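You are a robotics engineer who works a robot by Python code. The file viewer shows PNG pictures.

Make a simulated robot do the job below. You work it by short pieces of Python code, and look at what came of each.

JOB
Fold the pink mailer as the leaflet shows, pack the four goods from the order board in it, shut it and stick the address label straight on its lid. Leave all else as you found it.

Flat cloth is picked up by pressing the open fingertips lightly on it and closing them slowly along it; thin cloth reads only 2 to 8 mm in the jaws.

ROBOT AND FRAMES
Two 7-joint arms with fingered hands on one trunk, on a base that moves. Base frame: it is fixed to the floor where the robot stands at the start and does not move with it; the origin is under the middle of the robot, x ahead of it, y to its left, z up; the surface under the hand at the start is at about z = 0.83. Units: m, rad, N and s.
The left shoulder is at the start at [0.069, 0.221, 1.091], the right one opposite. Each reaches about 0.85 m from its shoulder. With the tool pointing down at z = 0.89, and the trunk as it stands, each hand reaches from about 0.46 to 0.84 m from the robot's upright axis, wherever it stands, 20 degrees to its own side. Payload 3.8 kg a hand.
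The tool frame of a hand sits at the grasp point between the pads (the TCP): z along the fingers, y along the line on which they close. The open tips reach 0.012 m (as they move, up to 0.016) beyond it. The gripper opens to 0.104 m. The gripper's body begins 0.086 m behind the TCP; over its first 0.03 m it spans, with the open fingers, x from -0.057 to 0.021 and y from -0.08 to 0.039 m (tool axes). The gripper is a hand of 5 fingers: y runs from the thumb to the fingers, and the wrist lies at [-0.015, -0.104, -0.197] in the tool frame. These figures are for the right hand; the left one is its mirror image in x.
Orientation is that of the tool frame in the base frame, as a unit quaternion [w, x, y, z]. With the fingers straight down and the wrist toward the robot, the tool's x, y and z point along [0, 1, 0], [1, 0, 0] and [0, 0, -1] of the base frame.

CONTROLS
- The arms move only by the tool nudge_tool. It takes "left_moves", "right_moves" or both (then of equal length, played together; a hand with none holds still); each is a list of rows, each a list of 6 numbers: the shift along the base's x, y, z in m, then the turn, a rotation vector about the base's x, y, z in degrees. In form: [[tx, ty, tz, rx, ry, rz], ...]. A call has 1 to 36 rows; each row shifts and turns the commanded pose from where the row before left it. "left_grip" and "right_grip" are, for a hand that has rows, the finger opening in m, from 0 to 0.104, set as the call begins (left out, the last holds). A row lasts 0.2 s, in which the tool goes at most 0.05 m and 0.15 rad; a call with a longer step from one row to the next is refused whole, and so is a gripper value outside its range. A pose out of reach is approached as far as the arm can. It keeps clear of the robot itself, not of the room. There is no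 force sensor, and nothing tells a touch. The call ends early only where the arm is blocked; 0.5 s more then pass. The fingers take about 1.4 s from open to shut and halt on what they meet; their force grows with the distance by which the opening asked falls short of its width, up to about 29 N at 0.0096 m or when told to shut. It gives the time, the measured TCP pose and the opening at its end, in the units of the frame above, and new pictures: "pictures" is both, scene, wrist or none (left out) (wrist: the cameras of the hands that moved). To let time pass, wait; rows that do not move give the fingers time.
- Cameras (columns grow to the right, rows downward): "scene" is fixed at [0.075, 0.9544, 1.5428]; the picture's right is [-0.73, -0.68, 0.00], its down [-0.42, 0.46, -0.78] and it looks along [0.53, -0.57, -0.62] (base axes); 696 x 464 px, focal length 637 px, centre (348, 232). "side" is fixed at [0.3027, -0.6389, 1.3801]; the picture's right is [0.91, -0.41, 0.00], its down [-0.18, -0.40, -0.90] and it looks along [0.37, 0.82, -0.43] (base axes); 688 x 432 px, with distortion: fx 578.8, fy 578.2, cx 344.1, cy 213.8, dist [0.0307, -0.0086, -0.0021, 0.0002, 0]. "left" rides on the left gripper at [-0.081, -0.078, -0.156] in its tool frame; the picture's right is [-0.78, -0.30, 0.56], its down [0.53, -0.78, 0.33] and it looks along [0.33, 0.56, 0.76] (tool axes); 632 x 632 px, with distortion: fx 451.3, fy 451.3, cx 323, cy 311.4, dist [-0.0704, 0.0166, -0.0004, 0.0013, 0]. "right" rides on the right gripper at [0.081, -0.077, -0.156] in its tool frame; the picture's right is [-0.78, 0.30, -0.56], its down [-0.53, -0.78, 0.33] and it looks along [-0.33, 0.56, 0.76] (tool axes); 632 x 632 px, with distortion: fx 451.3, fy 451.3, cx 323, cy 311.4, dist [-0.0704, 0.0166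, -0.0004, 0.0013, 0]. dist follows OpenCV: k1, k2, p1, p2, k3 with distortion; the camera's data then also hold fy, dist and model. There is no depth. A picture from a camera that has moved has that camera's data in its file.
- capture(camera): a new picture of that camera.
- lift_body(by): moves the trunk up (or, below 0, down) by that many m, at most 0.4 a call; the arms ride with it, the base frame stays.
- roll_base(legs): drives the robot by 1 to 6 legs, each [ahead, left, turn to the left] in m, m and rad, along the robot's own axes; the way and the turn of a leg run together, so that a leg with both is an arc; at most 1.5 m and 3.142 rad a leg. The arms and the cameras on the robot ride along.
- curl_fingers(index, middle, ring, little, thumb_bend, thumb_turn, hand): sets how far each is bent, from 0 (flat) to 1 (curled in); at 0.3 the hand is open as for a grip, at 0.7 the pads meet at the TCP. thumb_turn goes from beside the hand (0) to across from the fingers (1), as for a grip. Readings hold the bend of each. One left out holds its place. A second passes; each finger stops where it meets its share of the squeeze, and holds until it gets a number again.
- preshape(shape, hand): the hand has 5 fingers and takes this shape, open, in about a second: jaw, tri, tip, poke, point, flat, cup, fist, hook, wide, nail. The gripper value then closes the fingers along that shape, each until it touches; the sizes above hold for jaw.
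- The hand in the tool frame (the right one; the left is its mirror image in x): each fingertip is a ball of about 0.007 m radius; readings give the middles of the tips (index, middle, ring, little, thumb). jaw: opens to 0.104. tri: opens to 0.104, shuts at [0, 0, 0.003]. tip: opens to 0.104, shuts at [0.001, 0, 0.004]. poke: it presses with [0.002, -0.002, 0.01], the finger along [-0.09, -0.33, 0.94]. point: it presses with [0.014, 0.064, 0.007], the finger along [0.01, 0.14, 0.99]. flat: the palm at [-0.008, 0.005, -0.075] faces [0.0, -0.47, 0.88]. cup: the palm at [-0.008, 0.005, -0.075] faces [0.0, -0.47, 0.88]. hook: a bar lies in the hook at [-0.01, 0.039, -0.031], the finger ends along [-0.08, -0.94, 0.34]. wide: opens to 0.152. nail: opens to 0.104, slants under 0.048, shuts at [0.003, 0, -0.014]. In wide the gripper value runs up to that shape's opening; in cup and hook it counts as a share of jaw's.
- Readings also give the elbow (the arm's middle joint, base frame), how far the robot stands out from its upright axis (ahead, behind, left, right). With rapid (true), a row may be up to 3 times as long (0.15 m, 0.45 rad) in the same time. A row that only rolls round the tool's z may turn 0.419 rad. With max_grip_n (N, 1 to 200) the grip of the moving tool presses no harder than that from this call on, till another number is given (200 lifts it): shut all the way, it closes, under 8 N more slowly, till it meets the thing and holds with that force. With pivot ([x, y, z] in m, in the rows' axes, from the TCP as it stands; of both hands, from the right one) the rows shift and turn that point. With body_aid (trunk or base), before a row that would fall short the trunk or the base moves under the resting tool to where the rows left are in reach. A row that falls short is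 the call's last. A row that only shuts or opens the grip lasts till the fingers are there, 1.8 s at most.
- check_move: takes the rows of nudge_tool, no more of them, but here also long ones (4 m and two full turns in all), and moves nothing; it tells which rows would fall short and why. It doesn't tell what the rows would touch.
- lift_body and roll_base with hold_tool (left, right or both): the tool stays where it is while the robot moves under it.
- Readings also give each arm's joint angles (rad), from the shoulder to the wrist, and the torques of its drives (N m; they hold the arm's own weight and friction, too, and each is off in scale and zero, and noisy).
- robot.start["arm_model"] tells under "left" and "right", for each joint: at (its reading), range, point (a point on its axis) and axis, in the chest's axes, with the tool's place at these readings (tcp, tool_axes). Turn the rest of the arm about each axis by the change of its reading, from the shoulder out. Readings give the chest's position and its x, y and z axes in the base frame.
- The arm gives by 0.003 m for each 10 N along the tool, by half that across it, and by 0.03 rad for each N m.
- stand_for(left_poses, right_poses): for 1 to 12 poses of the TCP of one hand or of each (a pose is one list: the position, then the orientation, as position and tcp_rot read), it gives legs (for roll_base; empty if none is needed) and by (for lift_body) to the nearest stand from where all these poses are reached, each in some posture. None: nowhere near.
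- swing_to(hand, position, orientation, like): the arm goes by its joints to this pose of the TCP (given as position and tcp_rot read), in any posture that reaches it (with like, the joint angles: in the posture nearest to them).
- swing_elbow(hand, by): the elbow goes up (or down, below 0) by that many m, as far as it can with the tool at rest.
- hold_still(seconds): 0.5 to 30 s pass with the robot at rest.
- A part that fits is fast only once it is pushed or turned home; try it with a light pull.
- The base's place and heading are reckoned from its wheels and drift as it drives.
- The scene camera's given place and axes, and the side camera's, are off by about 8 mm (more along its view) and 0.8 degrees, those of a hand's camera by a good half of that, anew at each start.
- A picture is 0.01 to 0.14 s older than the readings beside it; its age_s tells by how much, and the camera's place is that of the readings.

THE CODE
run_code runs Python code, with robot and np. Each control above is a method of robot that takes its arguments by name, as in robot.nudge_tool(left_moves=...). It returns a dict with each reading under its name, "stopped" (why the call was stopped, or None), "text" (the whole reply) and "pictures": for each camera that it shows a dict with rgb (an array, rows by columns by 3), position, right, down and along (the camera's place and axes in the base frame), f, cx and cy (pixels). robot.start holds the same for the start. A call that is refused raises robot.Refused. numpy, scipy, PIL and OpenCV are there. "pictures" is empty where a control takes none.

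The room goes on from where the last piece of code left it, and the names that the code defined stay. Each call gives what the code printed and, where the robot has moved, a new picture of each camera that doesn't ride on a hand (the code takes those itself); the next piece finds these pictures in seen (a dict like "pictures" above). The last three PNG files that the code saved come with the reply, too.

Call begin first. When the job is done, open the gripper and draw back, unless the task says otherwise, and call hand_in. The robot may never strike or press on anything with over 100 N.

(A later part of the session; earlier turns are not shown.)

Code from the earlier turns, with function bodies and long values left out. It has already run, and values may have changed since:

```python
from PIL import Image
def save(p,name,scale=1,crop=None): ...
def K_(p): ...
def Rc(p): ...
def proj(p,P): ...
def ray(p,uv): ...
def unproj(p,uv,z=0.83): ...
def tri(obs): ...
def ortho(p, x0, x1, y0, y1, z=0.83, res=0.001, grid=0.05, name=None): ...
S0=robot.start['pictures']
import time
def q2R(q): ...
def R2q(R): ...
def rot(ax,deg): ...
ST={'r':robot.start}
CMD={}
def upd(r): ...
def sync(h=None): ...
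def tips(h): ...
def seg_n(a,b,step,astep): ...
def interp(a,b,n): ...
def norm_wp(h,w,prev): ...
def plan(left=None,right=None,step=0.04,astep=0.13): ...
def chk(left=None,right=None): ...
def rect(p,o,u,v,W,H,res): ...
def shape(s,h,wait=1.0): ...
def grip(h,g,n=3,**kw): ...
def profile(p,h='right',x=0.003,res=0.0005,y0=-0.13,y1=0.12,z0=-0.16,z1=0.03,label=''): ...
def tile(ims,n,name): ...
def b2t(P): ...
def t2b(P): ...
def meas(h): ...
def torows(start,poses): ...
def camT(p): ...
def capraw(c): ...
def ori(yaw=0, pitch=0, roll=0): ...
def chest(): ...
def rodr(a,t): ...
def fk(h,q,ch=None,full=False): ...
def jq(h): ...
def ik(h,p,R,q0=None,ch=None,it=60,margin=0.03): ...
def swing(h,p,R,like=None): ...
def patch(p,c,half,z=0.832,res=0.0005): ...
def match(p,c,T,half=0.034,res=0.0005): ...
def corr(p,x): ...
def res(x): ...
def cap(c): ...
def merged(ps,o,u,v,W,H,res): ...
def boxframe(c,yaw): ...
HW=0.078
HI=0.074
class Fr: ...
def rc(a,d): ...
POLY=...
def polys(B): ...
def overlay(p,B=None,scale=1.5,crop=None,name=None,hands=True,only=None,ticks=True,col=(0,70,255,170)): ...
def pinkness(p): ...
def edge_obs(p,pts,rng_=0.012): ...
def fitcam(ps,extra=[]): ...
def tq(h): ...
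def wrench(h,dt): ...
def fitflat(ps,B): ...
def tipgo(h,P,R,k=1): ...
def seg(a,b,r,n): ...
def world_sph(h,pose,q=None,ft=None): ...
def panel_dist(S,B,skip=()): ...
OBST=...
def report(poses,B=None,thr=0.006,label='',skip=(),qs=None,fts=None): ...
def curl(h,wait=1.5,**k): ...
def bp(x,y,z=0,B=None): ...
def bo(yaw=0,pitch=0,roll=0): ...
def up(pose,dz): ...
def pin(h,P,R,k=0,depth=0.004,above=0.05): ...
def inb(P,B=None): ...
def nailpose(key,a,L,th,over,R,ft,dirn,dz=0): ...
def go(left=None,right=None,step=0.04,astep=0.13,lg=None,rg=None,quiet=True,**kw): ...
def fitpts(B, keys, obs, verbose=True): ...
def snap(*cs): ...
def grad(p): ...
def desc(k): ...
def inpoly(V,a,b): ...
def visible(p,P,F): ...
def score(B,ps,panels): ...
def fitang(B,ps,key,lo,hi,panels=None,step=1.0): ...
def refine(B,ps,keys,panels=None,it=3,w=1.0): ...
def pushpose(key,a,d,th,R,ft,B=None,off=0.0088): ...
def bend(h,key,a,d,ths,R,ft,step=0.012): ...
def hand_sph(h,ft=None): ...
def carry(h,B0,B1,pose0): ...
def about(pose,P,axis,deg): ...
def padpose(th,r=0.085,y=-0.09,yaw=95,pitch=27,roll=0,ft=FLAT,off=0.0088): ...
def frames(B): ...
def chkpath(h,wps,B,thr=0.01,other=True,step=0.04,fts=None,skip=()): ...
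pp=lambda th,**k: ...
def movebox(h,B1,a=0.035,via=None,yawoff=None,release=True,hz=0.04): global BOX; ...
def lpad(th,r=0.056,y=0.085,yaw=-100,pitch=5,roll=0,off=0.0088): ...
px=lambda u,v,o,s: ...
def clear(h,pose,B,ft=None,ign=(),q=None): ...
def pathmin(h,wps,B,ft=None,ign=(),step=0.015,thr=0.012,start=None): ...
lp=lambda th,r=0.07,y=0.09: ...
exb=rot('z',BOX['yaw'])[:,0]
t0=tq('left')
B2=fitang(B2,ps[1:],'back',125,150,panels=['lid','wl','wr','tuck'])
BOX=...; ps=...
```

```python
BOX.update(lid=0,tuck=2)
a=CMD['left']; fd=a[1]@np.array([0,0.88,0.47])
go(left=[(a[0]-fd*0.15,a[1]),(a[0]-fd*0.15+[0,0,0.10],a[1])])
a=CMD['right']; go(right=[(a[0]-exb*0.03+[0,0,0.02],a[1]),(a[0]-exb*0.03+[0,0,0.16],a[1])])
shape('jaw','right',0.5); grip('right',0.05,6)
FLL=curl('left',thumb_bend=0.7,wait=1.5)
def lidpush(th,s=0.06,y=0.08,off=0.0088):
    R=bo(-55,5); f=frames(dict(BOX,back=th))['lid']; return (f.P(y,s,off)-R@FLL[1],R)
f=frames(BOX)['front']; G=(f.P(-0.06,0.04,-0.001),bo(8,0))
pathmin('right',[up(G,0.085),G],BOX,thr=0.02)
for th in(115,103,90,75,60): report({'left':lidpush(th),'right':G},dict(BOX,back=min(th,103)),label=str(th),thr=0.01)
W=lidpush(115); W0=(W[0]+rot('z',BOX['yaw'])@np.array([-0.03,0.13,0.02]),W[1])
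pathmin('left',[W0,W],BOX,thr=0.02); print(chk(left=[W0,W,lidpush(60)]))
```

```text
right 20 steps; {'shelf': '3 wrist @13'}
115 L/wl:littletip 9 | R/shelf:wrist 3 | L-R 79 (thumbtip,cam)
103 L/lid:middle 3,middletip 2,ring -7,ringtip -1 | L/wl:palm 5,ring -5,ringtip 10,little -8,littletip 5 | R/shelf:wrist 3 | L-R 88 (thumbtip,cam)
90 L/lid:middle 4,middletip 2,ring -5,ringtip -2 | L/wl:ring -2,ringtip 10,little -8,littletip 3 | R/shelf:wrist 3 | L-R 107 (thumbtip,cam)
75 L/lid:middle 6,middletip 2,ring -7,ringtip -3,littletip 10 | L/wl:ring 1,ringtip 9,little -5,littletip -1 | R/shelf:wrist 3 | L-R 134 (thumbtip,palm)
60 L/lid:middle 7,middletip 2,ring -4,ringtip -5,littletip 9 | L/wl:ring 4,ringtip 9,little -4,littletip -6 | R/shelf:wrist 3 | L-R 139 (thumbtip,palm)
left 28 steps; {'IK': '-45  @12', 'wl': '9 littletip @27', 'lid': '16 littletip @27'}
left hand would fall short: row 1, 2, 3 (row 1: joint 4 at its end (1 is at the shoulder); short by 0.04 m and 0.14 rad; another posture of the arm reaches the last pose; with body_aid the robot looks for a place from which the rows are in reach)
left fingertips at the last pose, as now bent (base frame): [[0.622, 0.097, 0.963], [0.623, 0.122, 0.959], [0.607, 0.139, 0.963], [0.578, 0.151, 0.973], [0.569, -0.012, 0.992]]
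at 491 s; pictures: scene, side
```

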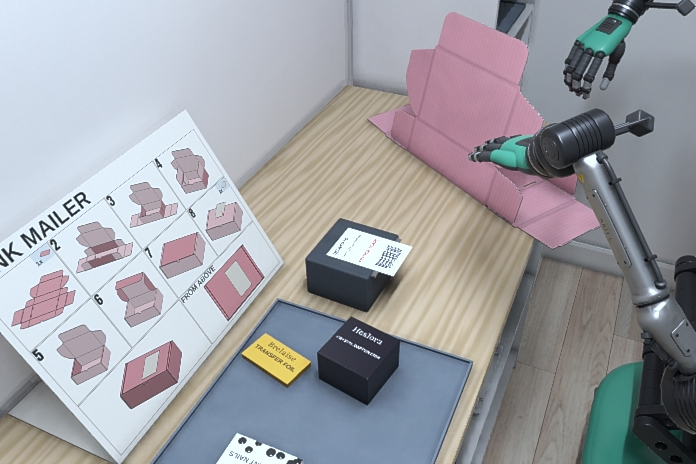

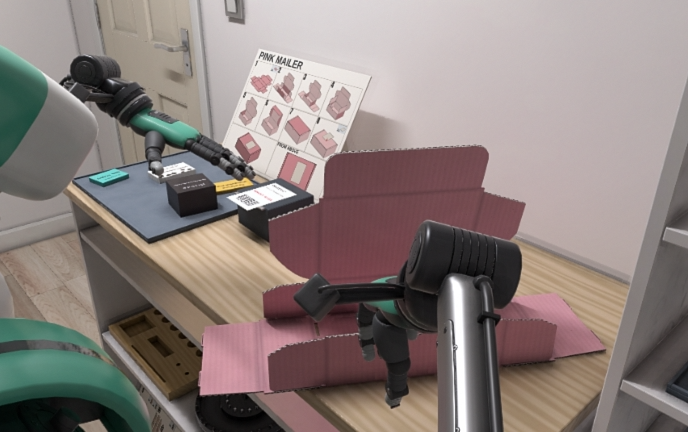

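```python
go(left=[([0.42,0.33,1.04],ori(-35,8))])
f=frames(BOX)['front']; G=(f.P(-0.03,0.04,-0.001),bo(3,0)); pathmin('right',[up(G,0.085),G],BOX,thr=0.03)
ps=movebox('right',dict(BOX,x=0.56,y=-0.015,yaw=12),a=-0.03,yawoff=3,via=[dict(BOX,x=0.585,y=-0.03,yaw=35)])
tile([overlay(ps[0],BOX,1.2),overlay(ps[1],BOX,1.2)],2,'a.png')
def lidpush(th,s=0.06,y=0.075,off=0.0088):
    R=bo(-35,5); f=frames(dict(BOX,back=th))['lid']; return (f.P(y,s,off)-R@FLL[1],R)
for th in(115,103,90,75,60): report({'left':lidpush(th),'right':meas('right')},dict(BOX,back=min(th,103)),label=str(th),thr=0.003)
W=lidpush(115); W0=(W[0]+rot('z',BOX['yaw'])@np.array([-0.02,0.08,0.02]),W[1])
pathmin('left',[W0,W],BOX,thr=0.02); print(chk(left=[W0,W,lidpush(60)]))
```

```text
right 19 steps; {'front': '23 little @18', 'base': '29 middletip @18'}
{'x': 0.5608, 'y': -0.0168, 'yaw': 9.69, 'front': 86.4718}
{'x': 0.5602, 'y': -0.0168, 'yaw': 9.5082, 'front': 87.2218, 'back': 101.05}
115 R/front:index 1,indextip -2,middletip -2,ringtip -2,little 2,littletip 1,thumbtip 1 | L-R 35 (thumb,cam)
103 L/lid:middletip 2,ring -2,ringtip -5 | L/wl:little 2,littletip -1 | R/front:index 1,indextip -2,middletip -2,ringtip -2,little 2,littletip 1,thumbtip 1 | L-R 35 (cam,cam)
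90 L/lid:middletip 2,ring -0,ringtip -5 | L/wl:littletip 2 | R/front:index 1,indextip -2,middletip -2,ringtip -2,little 2,littletip 1,thumbtip 1 | L-R 41 (cam,cam)
75 L/lid:middletip 2,ring 2,ringtip -4 | R/front:index 1,indextip -2,middletip -2,ringtip -2,little 2,littletip 1,thumbtip 1 | L-R 54 (cam,cam)
60 L/lid:middletip 2,ringtip -3 | R/front:index 1,indextip -2,middletip -2,ringtip -2,little 2,littletip 1,thumbtip 1 | L-R 67 (thumbtip,palm)
left 19 steps; {'other': '18 thumbtip/cam @16'}
every row is in reach
left fingertips at the last pose, as now bent (base frame): [[0.684, 0.12, 0.963], [0.698, 0.141, 0.959], [0.692, 0.164, 0.963], [0.672, 0.189, 0.973], [0.587, 0.049, 0.993]]
at 503 s; pictures: scene, side, a.png
```

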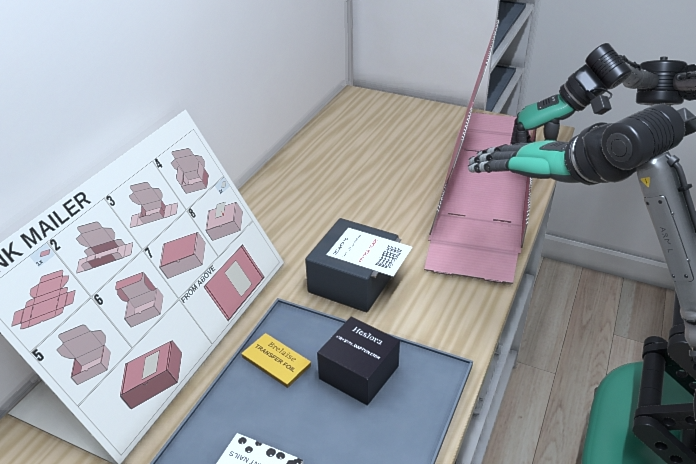

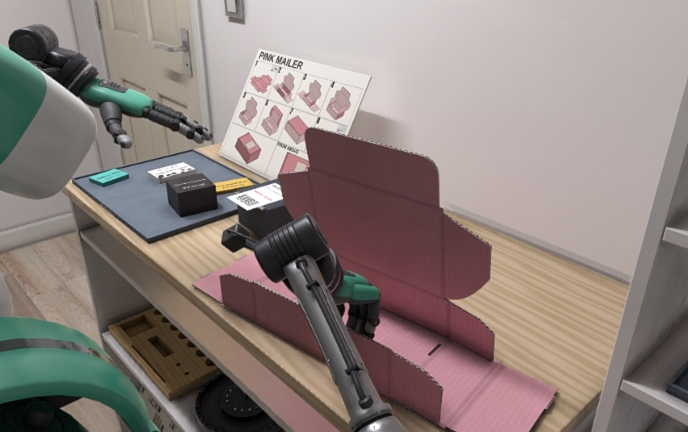

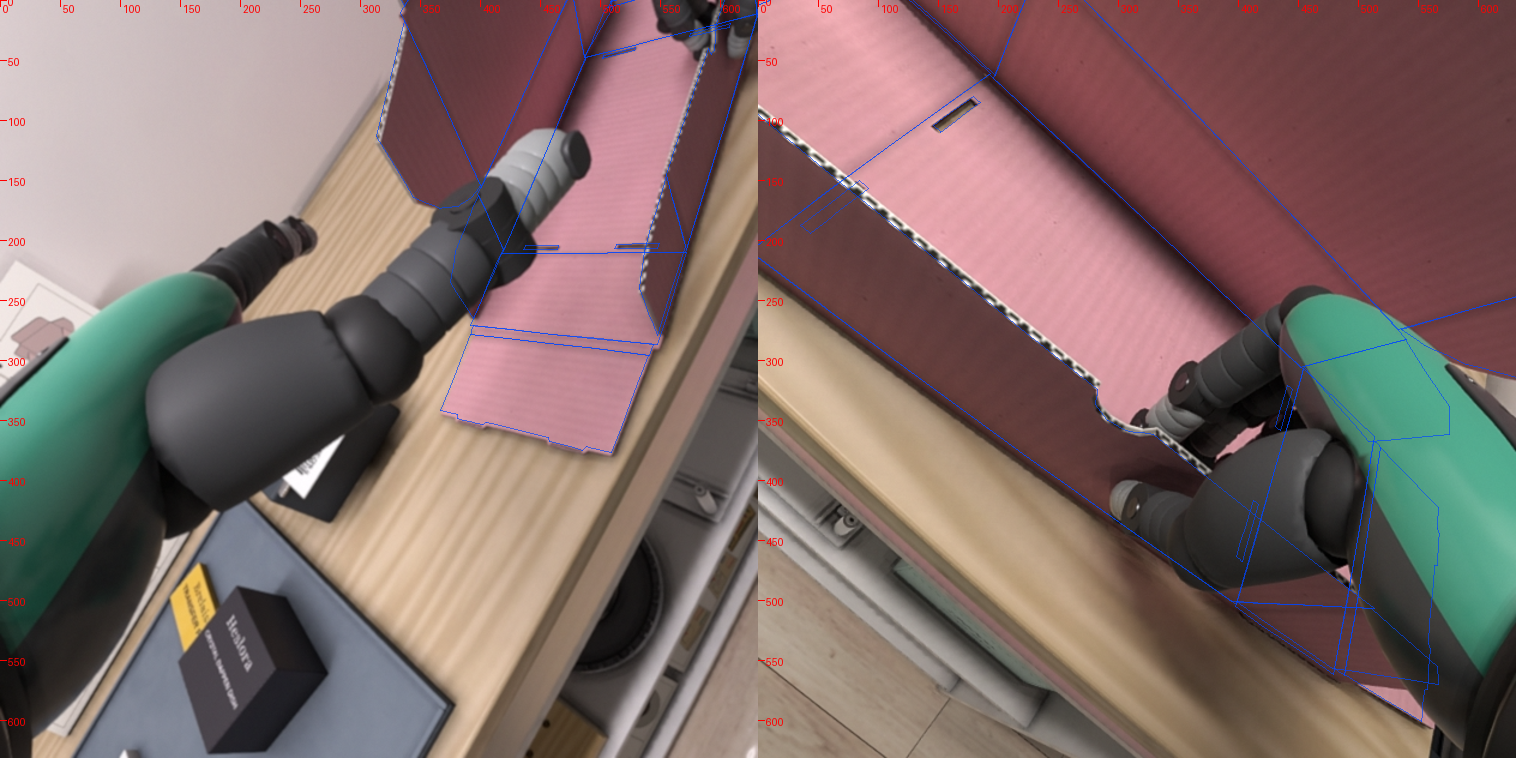

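```python
def lidpush(th,s=0.08,y=0.10,off=0.0075):
    R=bo(-35,5); f=frames(dict(BOX,back=th))['lid']; return (f.P(y,s,off)-R@FLL[2],R)
go(right=[up(CMD['right'],-0.003)])
W=lidpush(112); W0=(W[0]+rot('z',BOX['yaw'])@np.array([-0.02,0.08,0.02]),W[1])
go(left=[W0,W]); go(left=[lidpush(t) for t in(100,90,80)],step=0.012)
ps=snap('side','scene','right'); B2=fitang(BOX,ps,'back',70,100,panels=['back','ebl','ebr']);B2=fitang(B2,ps,'lid',-20,10); B2=refine(B2,ps,['x','y','yaw','back','lid'])
go(left=[lidpush(t) for t in(90,100,110)],step=0.01)
ps=snap('side','scene','right','left'); BOX=fitang(dict(B2,lid=0),ps,'back',75,110); BOX=refine(BOX,ps,['x','y','yaw','back','lid','front'])
```

```text
back = 76.0 score 5.28 next [(87.0, 4.85)]
lid = 8.0 score 10.45 next [(-19.0, 4.21)]
{'x': 0.5599, 'y': -0.0212, 'yaw': 6.9082, 'back': 77.2, 'lid': 6.8}
back = 90.0 score 25.54 next [(104.0, 14.81)]
{'x': 0.5566, 'y': -0.0192, 'yaw': 8.2582, 'back': 88.8, 'lid': 0.0, 'front': 89.6218}
at 510 s; pictures: scene, side
```

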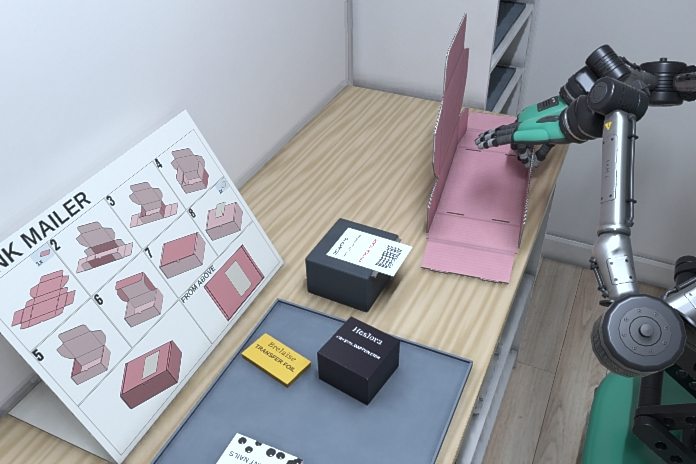

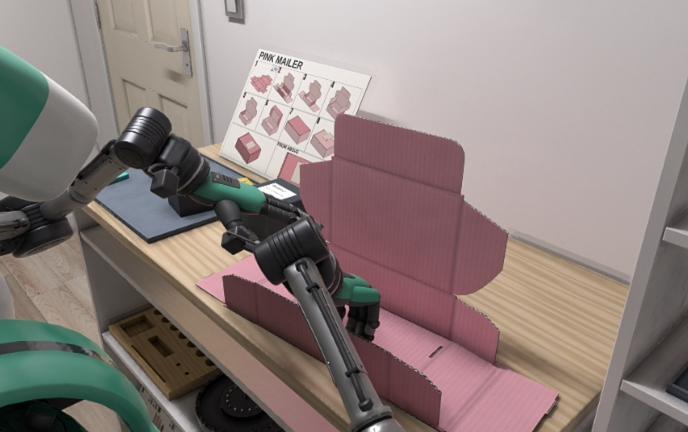

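```python
go(left=[W0,([0.45,0.28,1.04],ori(-50,5))])
grip('right',0.05,5,max_grip_n=200); go(right=[up(CMD['right'],0.09)],step=0.03)
grip('right',0.08,5); shape('point','left',1.5); PT=np.array(ST['r']['left_fingertips']); print(PT)
ps=snap('side','scene','right','left'); BOX=refine(BOX,ps,['x','y','yaw','back','lid','front','ebr','ebl','efl','efr'])
PINR=(bp(-0.012,-0.05,0.011),bo(85,1))
pathmin('right',[up(PINR,0.13),PINR],BOX,thr=0.03)
def earpose(key,ph,R,ft,hgt=0.05,l=0.055,off=0.0088,B=None):
    f=frames(dict(B or BOX,**{key:ph}))[key]; return (f.P(hgt,l,-off)-R@ft,R)
def search_ear(h,key,ft,B,other,hgt=0.05,yaws=range(-130,1,15),dys=(0,-25,-50,25,50),pitches=(-30,-15,0,15,30,45),rolls=(-20,0,20)):
    sg=1 if h=='left' else -1; So,No=world_sph('right' if h=='left' else 'left',other); out=[]
    phs=(-8,25,60,95,135); S0_,N=hand_sph(h,ft); N=np.array(N); Fs=[dict(B,**{key:ph}) for ph in phs]
    for yaw in yaws:
      for dy in dys:
        for pitch in pitches:
          for roll in rolls:
            m=1;why=None
            for ph,Bp in zip(phs,Fs):
                R=bo(sg*(yaw+dy*ph/135),pitch,sg*roll); pose=earpose(key,ph,R,ft[0],hgt,B=B); S=S0_.copy(); S[:,:3]=pose[0]+S[:,:3]@R.T
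                near=np.linalg.norm(S[:,:3]-S[N=='indextip',:3],axis=1)
                for k,d in fastdist(S,Bp).items():
                    if k==key: d=d+np.maximum(0,0.012-0.25*near)
                    i=d.argmin()
                    if d[i]<m: m=d[i];why=(ph,k,N[i])
                D=(np.linalg.norm(S[:,None,:3]-So[None,:,:3],axis=2)-S[:,None,3]-So[None,:,3]).min()-0.025
                if D<m: m=D;why=(ph,'other')
                if m<0.002: break
            out.append((round(float(m),4),yaw,dy,pitch,roll,why))
    return sorted(out,key=lambda t:-t[0])
def fastdist(S,B):
    F=frames(B); out={}
    for k,V in POLY.items():
        f=F[k]; d=S[:,:3]-f.o; q=np.c_[d@f.a,d@f.d]; n=d@f.n; V=np.array(V); E=np.roll(V,-1,0)-V
        t=np.clip(((q[:,None]-V[None])*E[None]).sum(2)/(E*E).sum(1),0,1); e=np.linalg.norm(q[:,None]-V[None]-t[...,None]*E[None],axis=2).min(1)
        e[inpoly(V,q[:,0],q[:,1])]=0; out[k]=np.hypot(e,n)-S[:,3]
    for k,(lo,hi) in OBST.items(): out[k]=np.linalg.norm(np.maximum(0,np.maximum(np.array(lo)-S[:,:3],S[:,:3]-np.array(hi))),axis=1)-S[:,3]-(0.01 if k!='table' else 0)
    return out
t=time.time()
for key,B in(('ebl',BOX),('efl',dict(BOX,ebl=90))):
    o=search_ear('left',key,PT,B,PINR,dys=(0,-40,40),pitches=(-15,5,25,45),rolls=(-20,0,20)); print(key,time.time()-t); [print('  ',x) for x in o[:12]]
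```

```text
[[-0.0144  0.0633 -0.0005]
 [ 0.0107 -0.0066 -0.057 ]
 [ 0.0255 -0.0103 -0.0633]
 [ 0.0364 -0.0096 -0.0673]
 [-0.018   0.0314 -0.0273]]
{'x': 0.5566, 'y': -0.0202, 'yaw': 7.64, 'back': 89.3455, 'lid': -0.0955, 'front': 88.4218, 'ebr': 5.8818, 'ebl': 0.2045, 'efl': 0.0, 'efr': -1.2}
right 21 steps; {'base': '-1 thumbtip @20', 'table': '1 thumbtip @20', 'sr': '21 thumbtip @20'}
ebl 3.02517032623291
   (0.0137, -10, 40, -15, -20, (135, 'ebl', np.str_('index')))
   (0.0116, -25, 40, -15, -20, (135, 'ebl', np.str_('index')))
   (0.0106, -40, 40, 5, -20, (-8, 'printer', np.str_('little')))
   (0.0099, -40, 0, 5, -20, (135, 'ebl', np.str_('index')))
   (0.0092, -85, 40, 5, -20, (135, 'ebl', np.str_('index')))
   (0.0092, -40, 40, -15, -20, (135, 'ebl', np.str_('index')))
   (0.0089, -25, 40, 5, -20, (-8, 'ebl', np.str_('index')))
   (0.0086, -25, 0, 5, -20, (-8, 'ebl', np.str_('index')))
   (0.0081, -85, 40, 5, 0, (-8, 'ebl', np.str_('index')))
   (0.0077, -70, 40, 5, 0, (-8, 'ebl', np.str_('index')))
   (0.0075, -10, 0, -15, -20, (135, 'ebl', np.str_('index')))
   (0.0072, -55, 40, 5, 0, (-8, 'ebl', np.str_('index')))
efl 8.908432006835938
   (0.0138, -40, -40, 45, 0, (135, 'efl', np.str_('indextip')))
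   (0.0127, -40, -40, 45, 20, (135, 'efl', np.str_('index')))
   (0.0124, -25, -40, 45, 0, (135, 'efl', np.str_('thumb')))
   (0.0123, -40, -40, 25, 0, (-8, 'efl', np.str_('index')))
   (0.0118, -25, -40, 25, 0, (135, 'efl', np.str_('index')))
   (0.0108, -55, -40, 25, 20, (135, 'efl', np.str_('index')))
   (0.0108, -40, -40, 45, -20, (135, 'table', np.str_('wrist')))
   (0.0107, -85, 0, 45, 20, (-8, 'efl', np.str_('index')))
   (0.0107, -25, -40, 25, -20, (-8, 'efl', np.str_('index')))
   (0.0101, -70, 0, 45, 20, (135, 'efl', np.str_('index')))
   (0.01, -100, 0, 25, 20, (-8, 'efl', np.str_('index')))
   (0.0093, -70, 0, 45, 0, (-8, 'efl', np.str_('index')))
at 520 s; pictures: scene, side
```

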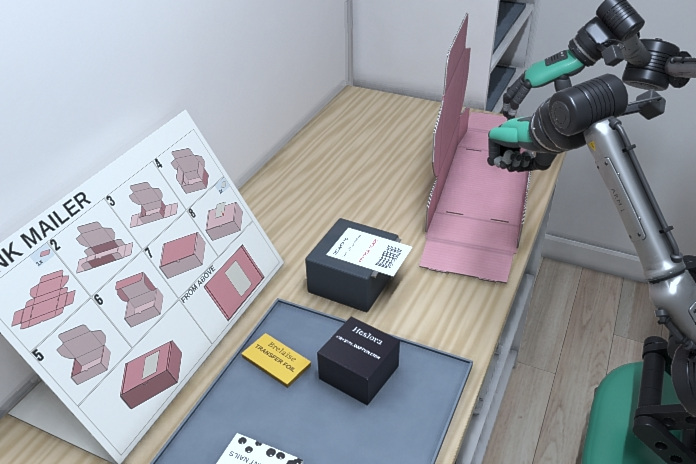

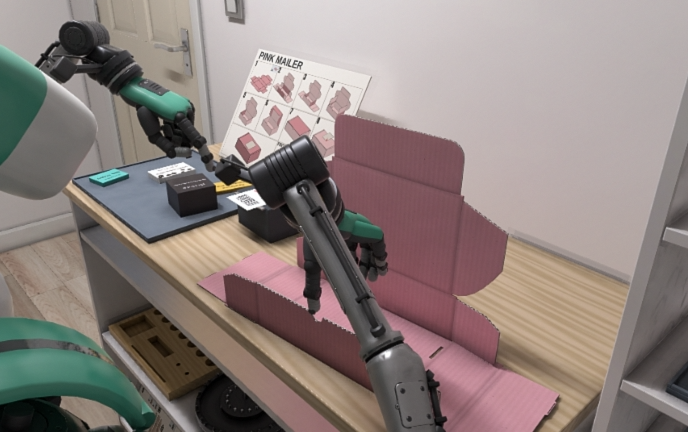

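```python
def pinjaw(h,pose,depth=0.009):
    go(**{h:[up(pose,0.12),up(pose,0.006)]}); t=tq(h); go(**{h:[up(pose,-depth)]},step=0.004); print('pin',tips(h)[:,2]-0.007,np.round(wrench(h,tq(h)-t),1))
pinjaw('right',PINR)
def earseq(h,key,ft,yaw,dy,pitch,roll,hgt=0.05):
    sg=1 if h=='left' else -1
    return lambda ph,l=0.055: earpose(key,ph,bo(sg*(yaw+dy*max(ph,0)/135),pitch,sg*roll),ft[0],hgt,l)
ep=earseq('left','ebl',PT,-40,0,5,-20)
pre=[up(ep(-12,0.095),0.10),ep(-12,0.095),ep(-10)]
pathmin('left',pre,BOX,thr=0.015); print(chk(left=pre+[ep(45),ep(90),ep(135)]))
go(left=pre[:2]); go(left=pre[2:],step=0.015); t0=tq('left')
for ph in(30,60,90,115,135):
    go(left=[ep(ph-15),ep(ph)],step=0.008); print(ph,inb(tips('left')[0]),np.round(wrench('left',tq('left')-t0),1))
ps=snap('left','right','side','scene'); B2=fitang(BOX,ps,'ebl',100,145); B2=refine(B2,ps,['x','y','yaw','back','ebl'],w=1.5)
tile([overlay(ps[0],B2,1.2),overlay(ps[1],B2,1.2)],2,'a.png')
```

```text
right at [ 0.5491 -0.0693  0.8445] err mm [-2.2  2.   7.3] rot err [-0.2 -0.2 -0.2] gap 0.0775
pin [0.8343 0.835  0.8382 0.852  0.8325] [-0.4 -1.5 10.5]
left 21 steps; {'printer': '-9 little @17', 'label': '-4 little @17', 'ebl': '7 thumbtip @20'}
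every row is in reach
left fingertips at the last pose, as now bent (base frame): [[0.597, 0.101, 0.886], [0.534, 0.158, 0.925], [0.535, 0.175, 0.926], [0.538, 0.187, 0.925], [0.565, 0.114, 0.91]]
left at [0.5868 0.2499 0.8818] err mm [-1.1  0.6  7.5] rot err [ 0.7 -1.2 -0. ] gap 0.096
30 [0.0637 0.1789 0.0514] [4.9 0.6 1.6]
60 [0.0388 0.1628 0.0528] [5.9 4.5 3. ]
90 [0.0236 0.1346 0.0511] [0.6 8.  4.5]
115 [0.0272 0.1107 0.0542] [ 0.7 11.5  5.2]
135 [0.0312 0.0942 0.0504] [-3.  12.9  4.8]
ebl = 100.0 score 0.61 next [(143.0, 0.54)]
{'x': 0.5497, 'y': -0.0326, 'yaw': 8.7582, 'back': 97.6705, 'ebl': 88.6068}
at 535 s; pictures: scene, side, a.png
```

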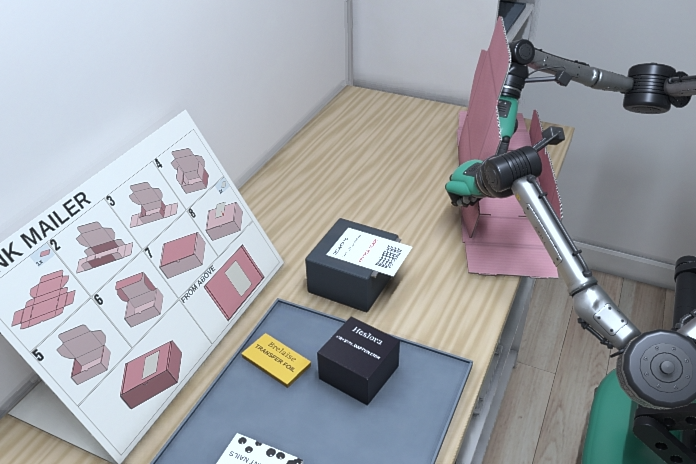

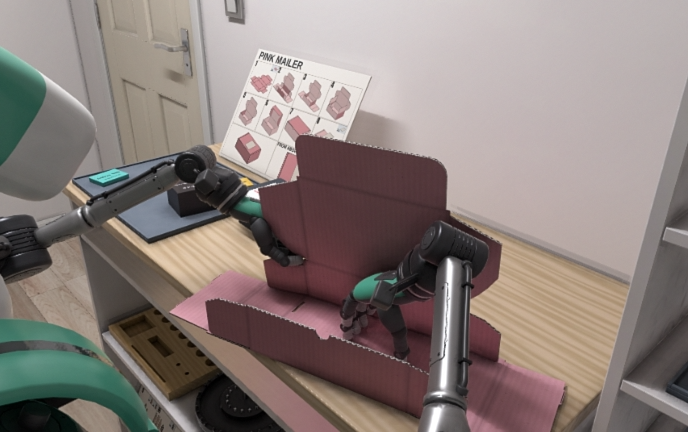

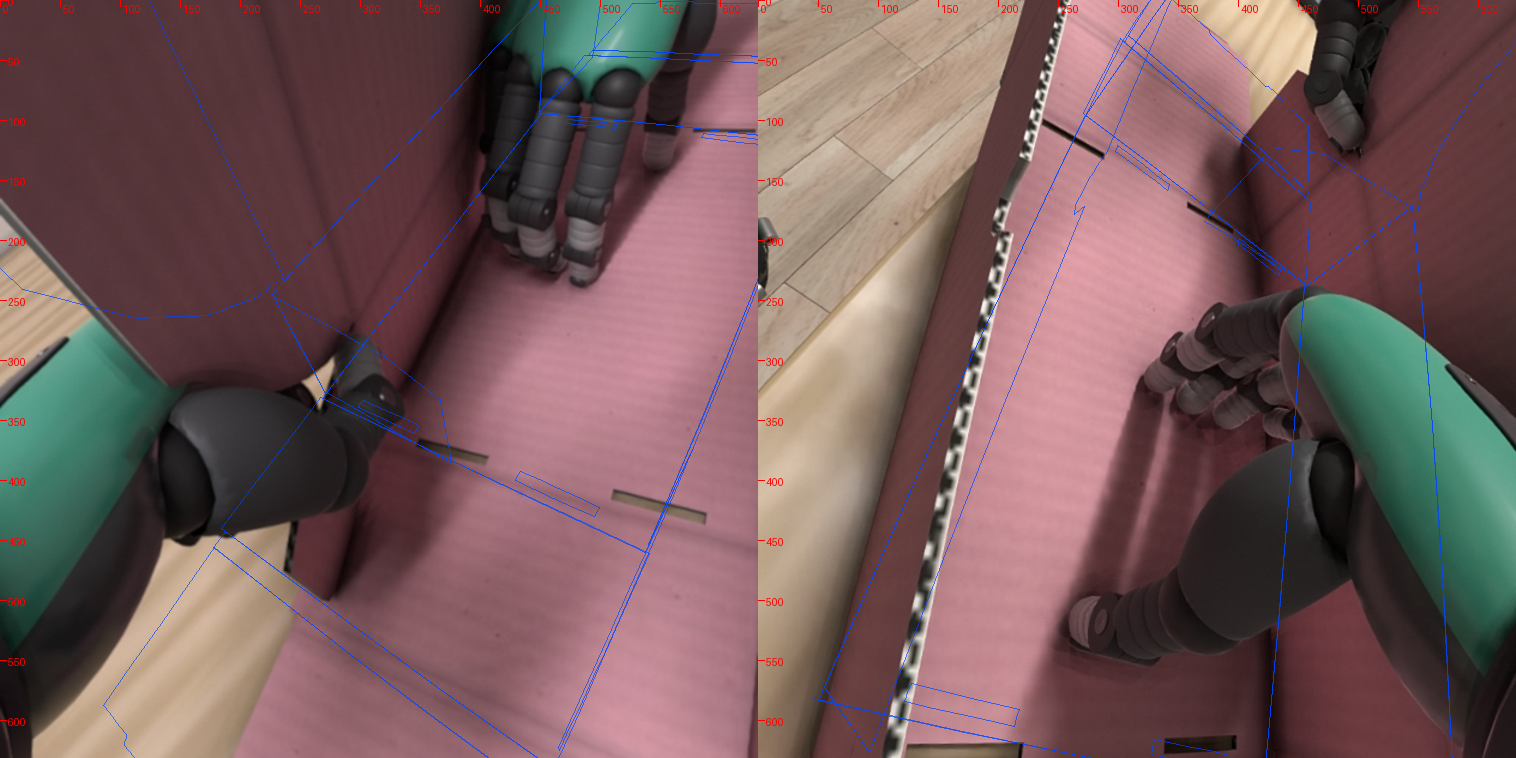

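```python
pl,pr,psd,psc=ps
obs=[(pl,'base',(0.1193,-0.0417),(660/1.2,507/1.2)),(pl,'base',(0.1193,0.0417),(453/1.2,451/1.2)),(pr,'base',(0.1193,-0.0417),((1074-758)/1.2,138/1.2)),(pr,'base',(0.1193,0.0417),((1211-758)/1.2,218/1.2)),(pr,'base',(-0.1193,0.0417),((1200-758)/1.2,744/1.2)),
(psc,'il',(0.0735,HI),(468,273)),(psc,'il',(-0.0735,HI),(559,277)),(psd,'wr',(0.125,0.068),(503,243)),(psd,'wl',(0.125,0.068),(259,188)),(pl,'ebl',(0.003,0.074),(333/1.2,600/1.2)),(pr,'front',(0.011,HW),((1031-758)/1.2,160/1.2))]
B2=fitpts(BOX,['x','y','yaw','back','ebl','front'],obs)
overlay(psc,B2,2.5,(380,0,660,300),'a.png')
im0=S0['scene']['rgb']; tile([Image.fromarray(i[205:320,295:425]).resize((650,575),Image.BICUBIC) for i in(im0,psc['rgb'])],2,'b.png')
print(inb(tips('left'),B2)); report({'left':meas('left'),'right':meas('right')},B2,thr=0.005)
```

```text
{'x': 0.5345, 'y': -0.0396, 'yaw': 18.7514, 'back': 99.593, 'ebl': 10.7647, 'front': 89.1484} res [ 2.7 -2.3  1.7 -1.5  1.3  1.7 -0.1  0.4  0.8 -2.3  0.2 -0.1 -0.2  1.3 -2.1  1.3  0.7 -4.1  0.1 -0.4  0.7 -1.8]
[[0.076  0.0977 0.0504]
 [0.0607 0.1803 0.0914]
 [0.0716 0.1936 0.0906]
 [0.0808 0.2007 0.0907]
 [0.0577 0.127  0.073 ]]
 L/back:index 1,indextip -1,thumbtip 3 | L/ebl:middle -5,thumb 4,thumbtip 1 | L/wl:palm -9,thumbtip 4 | R/base:index 4,indextip -2,middle 5,middletip -1,ringtip 2,thumbtip -1 | R/back:little 3 | R/lid:palm -3,little 0 | R/wr:wrist 4 | R/table:indextip -0,middletip 1,ringtip 5,thumbtip 1 | L-R 76 (indextip,middle)
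at 535 s; pictures: a.png, b.png
```

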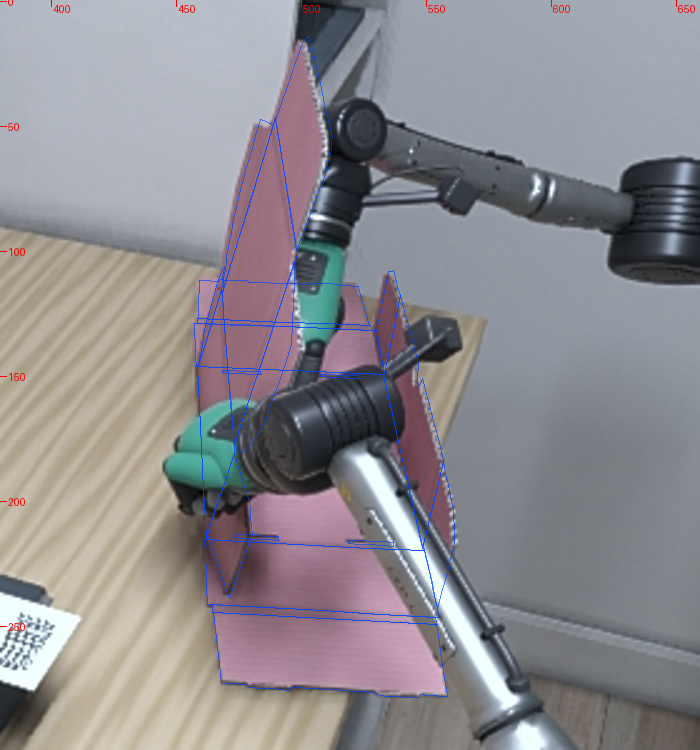

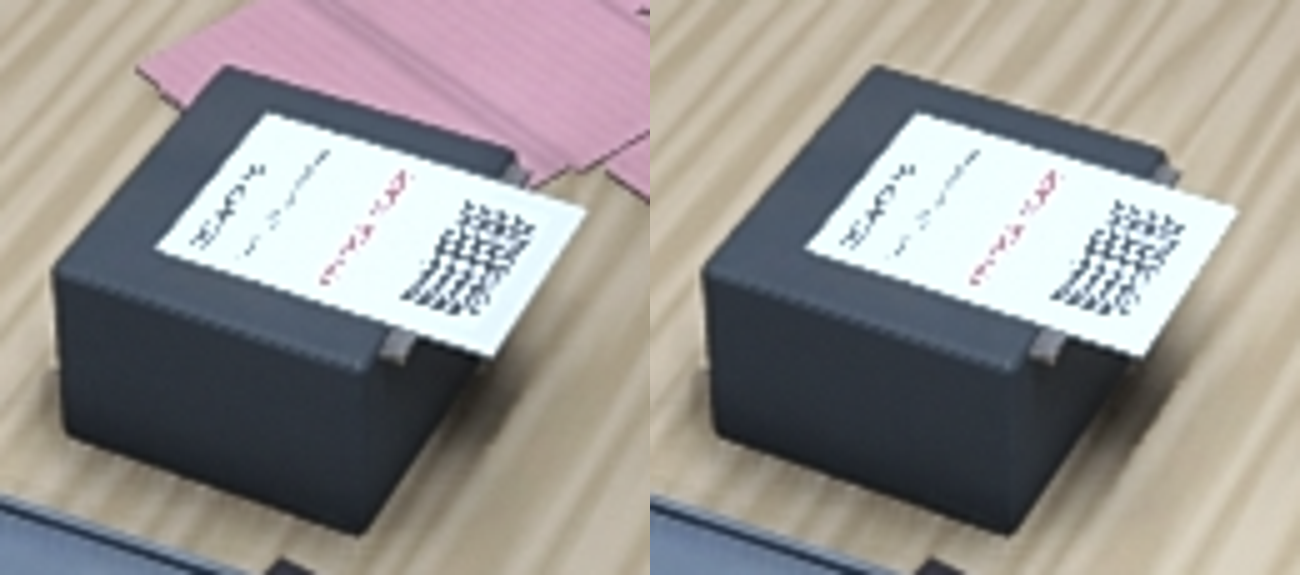

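```python
BOX=dict(B2)
def pathmin(h,wps,B,ft=None,ign=(),step=0.015,thr=0.012,start=None,show=True):
    old=CMD[h]
    if start is not None: CMD[h]=start
    P=plan(**{h:wps},step=step,astep=0.12)[h]; CMD[h]=old; q=jq(h); worst={}
    o='left' if h=='right' else 'right'; So,No=world_sph(o,meas(o),jq(o))
    for i,pose in enumerate(P):
        q,e=ik(h,*pose,q0=q); c=clear(h,pose,B,ft,ign,q)
        S,N=world_sph(h,pose,q,ft); D=np.linalg.norm(S[:,None,:3]-So[None,:,:3],axis=2)-S[:,None,3]-So[None,:,3]; a,b=np.unravel_index(D.argmin(),D.shape); c['other']=(D.min()-0.015,N[a]+'/'+No[b])
        if e>0.003: c['IK']=(-e,'')
        for k,(d,n) in c.items():
            if d<thr and (k not in worst or d<worst[k][0]): worst[k]=(d,n,i)
    if show: print(h,len(P),'steps;',{k:'%.0f %s @%d'%(d*1000,n,i) for k,(d,n,i) in worst.items()})
    return {k:v[0] for k,v in worst.items()}
def sgo(h,wps,B='cur',tol=0.001,ft=None,touch=(),**kw):
    # guarded move: refuses on foreseen contact with fixtures, the other arm or (except 'touch') the mailer
    w=pathmin(h,wps,BOX if isinstance(B,str) else B,ft,show=False)
    bad={k:round(v*1000) for k,v in w.items() if k not in touch and k!='IK' and v<(0.006 if k in('printer','label','shelf','wall','leaflet') else 0.0 if k=='other' else tol) and not(touch=='box' and k in POLY)}
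    if bad: pathmin(h,wps,BOX if isinstance(B,str) else B,ft); raise RuntimeError('guard %s'%bad)
    return go(**{h:wps},**kw)
def bd(x,y,z=0): return rot('z',BOX['yaw'])@np.array([x,y,z])
a=CMD['left'][0]
sgo('left',[a+bd(0.016,0.015),a+bd(0.02,0.06,0.003),a+bd(0.02,0.12,0.01)],touch='box',step=0.012)
sgo('left',[up(CMD['left'],0.10)],touch='box')
ps=snap('left','right','side','scene'); BOX=refine(BOX,ps,['x','y','yaw','back','ebl','wl','front','ebr'],w=1.5); BOX=refine(BOX,ps,['x','y','yaw','back','lid','ebl','wl','front','ebr'])
tile([overlay(ps[0],BOX,1.2),overlay(ps[1],BOX,1.2)],2,'a.png')
```

```text
{'x': 0.5354, 'y': -0.0371, 'yaw': 18.9218, 'back': 90.4498, 'ebl': -0.3216, 'wl': 2.2295, 'front': 88.8416, 'ebr': 2.2614}
{'x': 0.5348, 'y': -0.0371, 'yaw': 19.1036, 'back': 90.4498, 'lid': 0.45, 'ebl': -1.6171, 'wl': 0.3886, 'front': 88.8416, 'ebr': 1.5114}
at 538 s; pictures: scene, side, a.png
```

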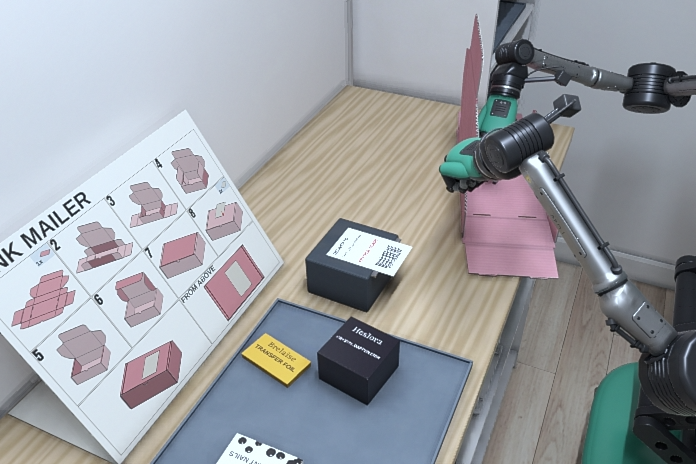

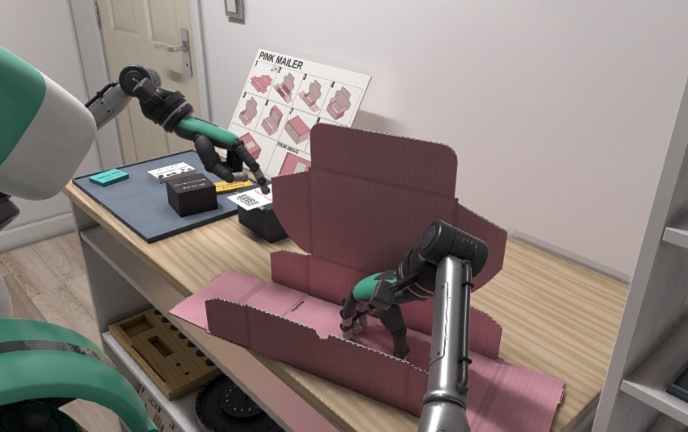

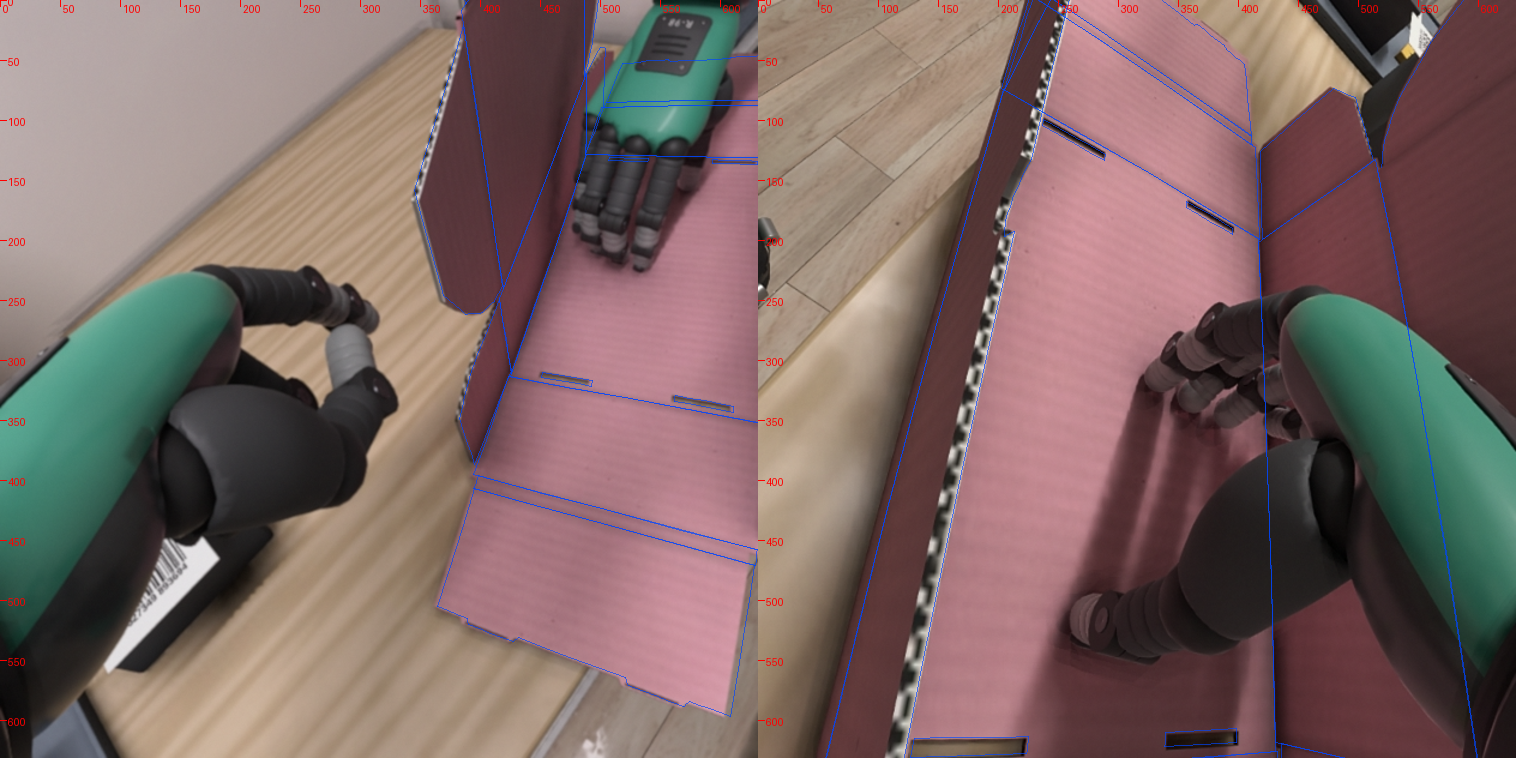

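```python
go(right=[up(CMD['right'],0.02)],step=0.01); grip('right',0.09,4)
PINR=(bp(-0.008,-0.03,0.011),bo(80,1))
sgo('right',[up(PINR,0.008)],touch='box'); t=tq('right'); go(right=[up(PINR,-0.017)],step=0.004); print(tips('right')[:,2]-0.007,np.round(wrench('right',tq('right')-t),1))
ps=snap('left','right','side','scene'); BOX=refine(BOX,ps,['x','y','yaw','back','front'])
t=time.time()
def earpose(key,ph,R,ft,hgt=0.05,l=0.06,off=0.0088,B=None):
    f=frames(dict(B or BOX,**{key:ph}))[key]; return (f.P(hgt,l,-off)-R@ft,R)
for key,B in(('ebl',BOX),('efl',dict(BOX,ebl=90))):
    o=search_ear('left',key,PT,B,PINR,hgt=0.02,yaws=range(-130,-10,15),dys=(0,-40,40,70),pitches=(-15,5,25,45),rolls=(-20,0,20)); print(key,time.time()-t); [print('  ',x) for x in o[:12]]
```

```text
right at [ 0.5352 -0.066   0.8435] err mm [-1.8  2.1 14.3] rot err [ 0.2 -0.7 -0.1] gap 0.0897
[0.8335 0.8347 0.8387 0.8536 0.8329] [ 0.4  1.2 20.7]
{'x': 0.5358, 'y': -0.0381, 'yaw': 19.1036, 'back': 90.4498, 'front': 87.3416}
ebl 4.385466575622559
   (0.0089, -115, 70, 5, -20, (135, 'ebl', np.str_('index')))
   (0.0078, -70, 70, -15, -20, (-8, 'ebl', np.str_('thumbtip')))
   (0.0076, -55, 40, 5, -20, (-8, 'ebl', np.str_('index')))
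   (0.0071, -130, 70, 5, 0, (135, 'wl', np.str_('palm')))
   (0.0069, -55, 0, 5, -20, (-8, 'ebl', np.str_('index')))
   (0.0068, -115, 70, 5, 0, (-8, 'ebl', np.str_('index')))
   (0.0064, -130, 70, 5, -20, (135, 'ebl', np.str_('index')))
   (0.0048, -85, 70, -15, -20, (135, 'ebl', np.str_('index')))
   (0.0047, -70, 0, 25, -20, (-8, 'label', np.str_('palm')))
   (0.0044, -55, 70, -15, -20, (-8, 'ebl', np.str_('thumbtip')))
   (0.0042, -100, 70, 5, 0, (-8, 'ebl', np.str_('index')))
   (0.0041, -55, 40, -15, -20, (-8, 'ebl', np.str_('thumbtip')))
efl 9.801612615585327
   (0.012, -25, -40, 25, 0, (135, 'efl', np.str_('index')))
   (0.0119, -40, -40, 25, 0, (-8, 'efl', np.str_('index')))
   (0.0093, -85, 0, 25, 20, (135, 'efl', np.str_('index')))
   (0.0093, -25, -40, 25, -20, (60, 'il', np.str_('ring')))
   (0.0074, -40, -40, 25, -20, (-8, 'efl', np.str_('index')))
   (0.0073, -40, -40, 25, 20, (135, 'efl', np.str_('index')))
   (0.0068, -25, -40, 5, 0, (-8, 'efl', np.str_('index')))
   (0.0059, -70, 0, 25, 0, (-8, 'efl', np.str_('index')))
   (0.0055, -55, -40, 25, 20, (135, 'ebl', np.str_('ring')))
   (0.0046, -40, -40, 5, 0, (-8, 'efl', np.str_('index')))
   (0.0032, -55, 0, 25, 0, (135, 'efl', np.str_('thumb')))
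   (0.0028, -55, 0, 25, -20, (-8, 'efl', np.str_('index')))
at 543 s; pictures: scene, side
```

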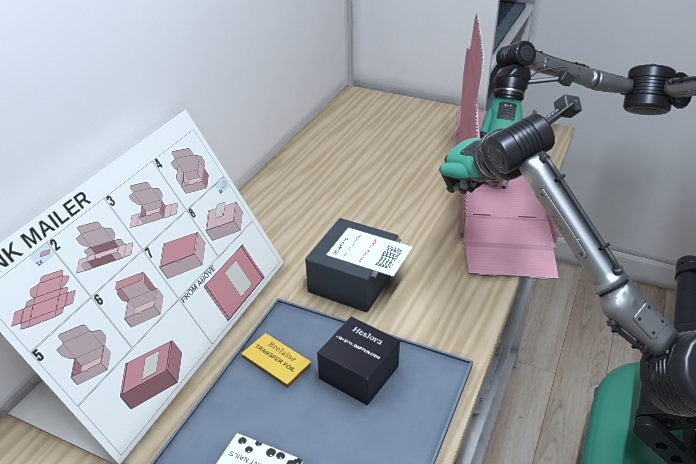

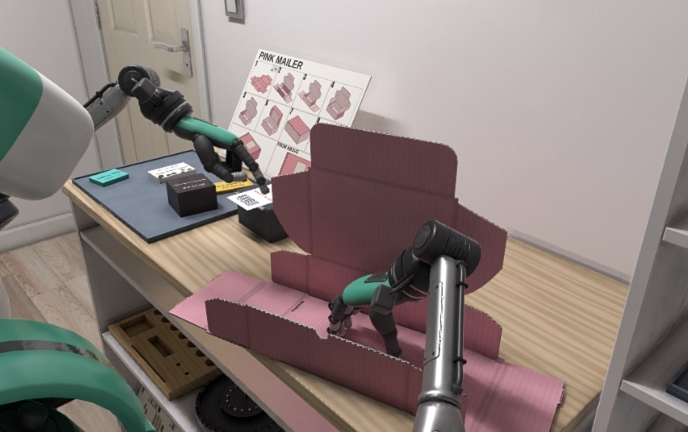

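```python
def earseq(h,key,ft,yaw,dy,pitch,roll,hgt=0.018):
    sg=1 if h=='left' else -1
    return lambda ph,l=0.06,hg=hgt: earpose(key,ph,bo(sg*(yaw+dy*max(ph,0)/135),pitch,sg*roll),ft[0],hg,l)
ep=earseq('left','ebl',PT,-58,0,5,-20)
pre=[up(ep(-8,0.088),0.10),ep(-8,0.088),ep(-8)]
pathmin('left',pre,BOX,thr=0.02)
sgo('left',pre[:2]); sgo('left',pre[2:],step=0.012); t0=tq('left')
for ph in(10,25,42):
    go(left=[ep(ph)],step=0.006); print(ph,inb(tips('left')[0]),np.round(wrench('left',tq('left')-t0),1))
ps=snap('left','right','side','scene'); B2=fitang(BOX,ps,'ebl',0,60); B2=refine(B2,ps,['x','y','yaw','back','ebl'],w=1.5)
tile([overlay(ps[0],B2,1.2),overlay(ps[1],B2,1.2)],2,'a.png')
```

```text
left 12 steps; {'ebl': '9 indextip @11', 'label': '5 palm @9', 'table': '13 indextip @11', 'sl': '17 indextip @11'}
left 10 steps; {'label': '5 palm @9'}
Traceback (most recent call last):
  File "code65", line 8, in <module>
    sgo('left',pre[:2]); sgo('left',pre[2:],step=0.012); t0=tq('left')
    ~~~^^^^^^^^^^^^^^^^
  File "code63", line 20, in sgo
    if bad: pathmin(h,wps,BOX if isinstance(B,str) else B,ft); raise RuntimeError('guard %s'%bad)
                                                               ^^^^^^^^^^^^^^^^^^^^^^^^^^^^^^^^^^
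RuntimeError: guard {'label': 5}
at 543 s; pictures: none, as the robot has not moved
```

```python
ep=earseq('left','ebl',PT,-55,0,0,-20)
pre=[up(ep(-10,0.078),0.10),ep(-10,0.078),ep(-8)]
pathmin('left',pre,BOX,thr=0.02)
for ph in(0,30,60,90,135): report({'left':ep(ph),'right':meas('right')},dict(BOX,ebl=ph),label=str(ph),thr=0.004,skip=('base',))
sgo('left',pre[:2]); sgo('left',pre[2:],step=0.012); t0=tq('left')
for ph in(10,25,42):
    go(left=[ep(ph)],step=0.006); print(ph,inb(tips('left')[0]),np.round(wrench('left',tq('left')-t0),1))
ps=snap('left','right','side','scene'); B2=fitang(BOX,ps,'ebl',0,60); B2=refine(B2,ps,['x','y','yaw','back','ebl'],w=1.5)
tile([overlay(ps[0],B2,1.2),overlay(ps[1],B2,1.2)],2,'a.png')
```

```text
left 12 steps; {'ebl': '8 thumbtip @11', 'label': '13 palm @9', 'table': '13 indextip @11', 'sl': '17 indextip @11'}
0 L/ebl:indextip 2 | R/table:indextip 1,middletip 2,thumbtip -0 | L-R 153 (indextip,middle)
30 L/ebl:indextip 2 | R/table:indextip 1,middletip 2,thumbtip -0 | L-R 138 (indextip,middle)
60 L/ebl:indextip 2 | R/table:indextip 1,middletip 2,thumbtip -0 | L-R 114 (indextip,middle)
90 L/ebl:index 3,indextip 2 | R/table:indextip 1,middletip 2,thumbtip -0 | L-R 84 (indextip,middle)
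135 L/ebl:index -1,indextip 1 | R/table:indextip 1,middletip 2,thumbtip -0 | L-R 42 (indextip,middle)
10 [0.0762 0.1833 0.0213] [0.3 0.1 0.5]
25 [0.0667 0.1832 0.0171] [6.4 1.8 0.4]
42 [0.0447 0.1757 0.0191] [0.9 2.2 2.2]
ebl = 42.0 score 3.92 next [(50.0, 3.79)]
{'x': 0.5367, 'y': -0.0363, 'yaw': 19.4786, 'back': 93.743, 'ebl': 46.2136}
at 549 s; pictures: scene, side, a.png
```

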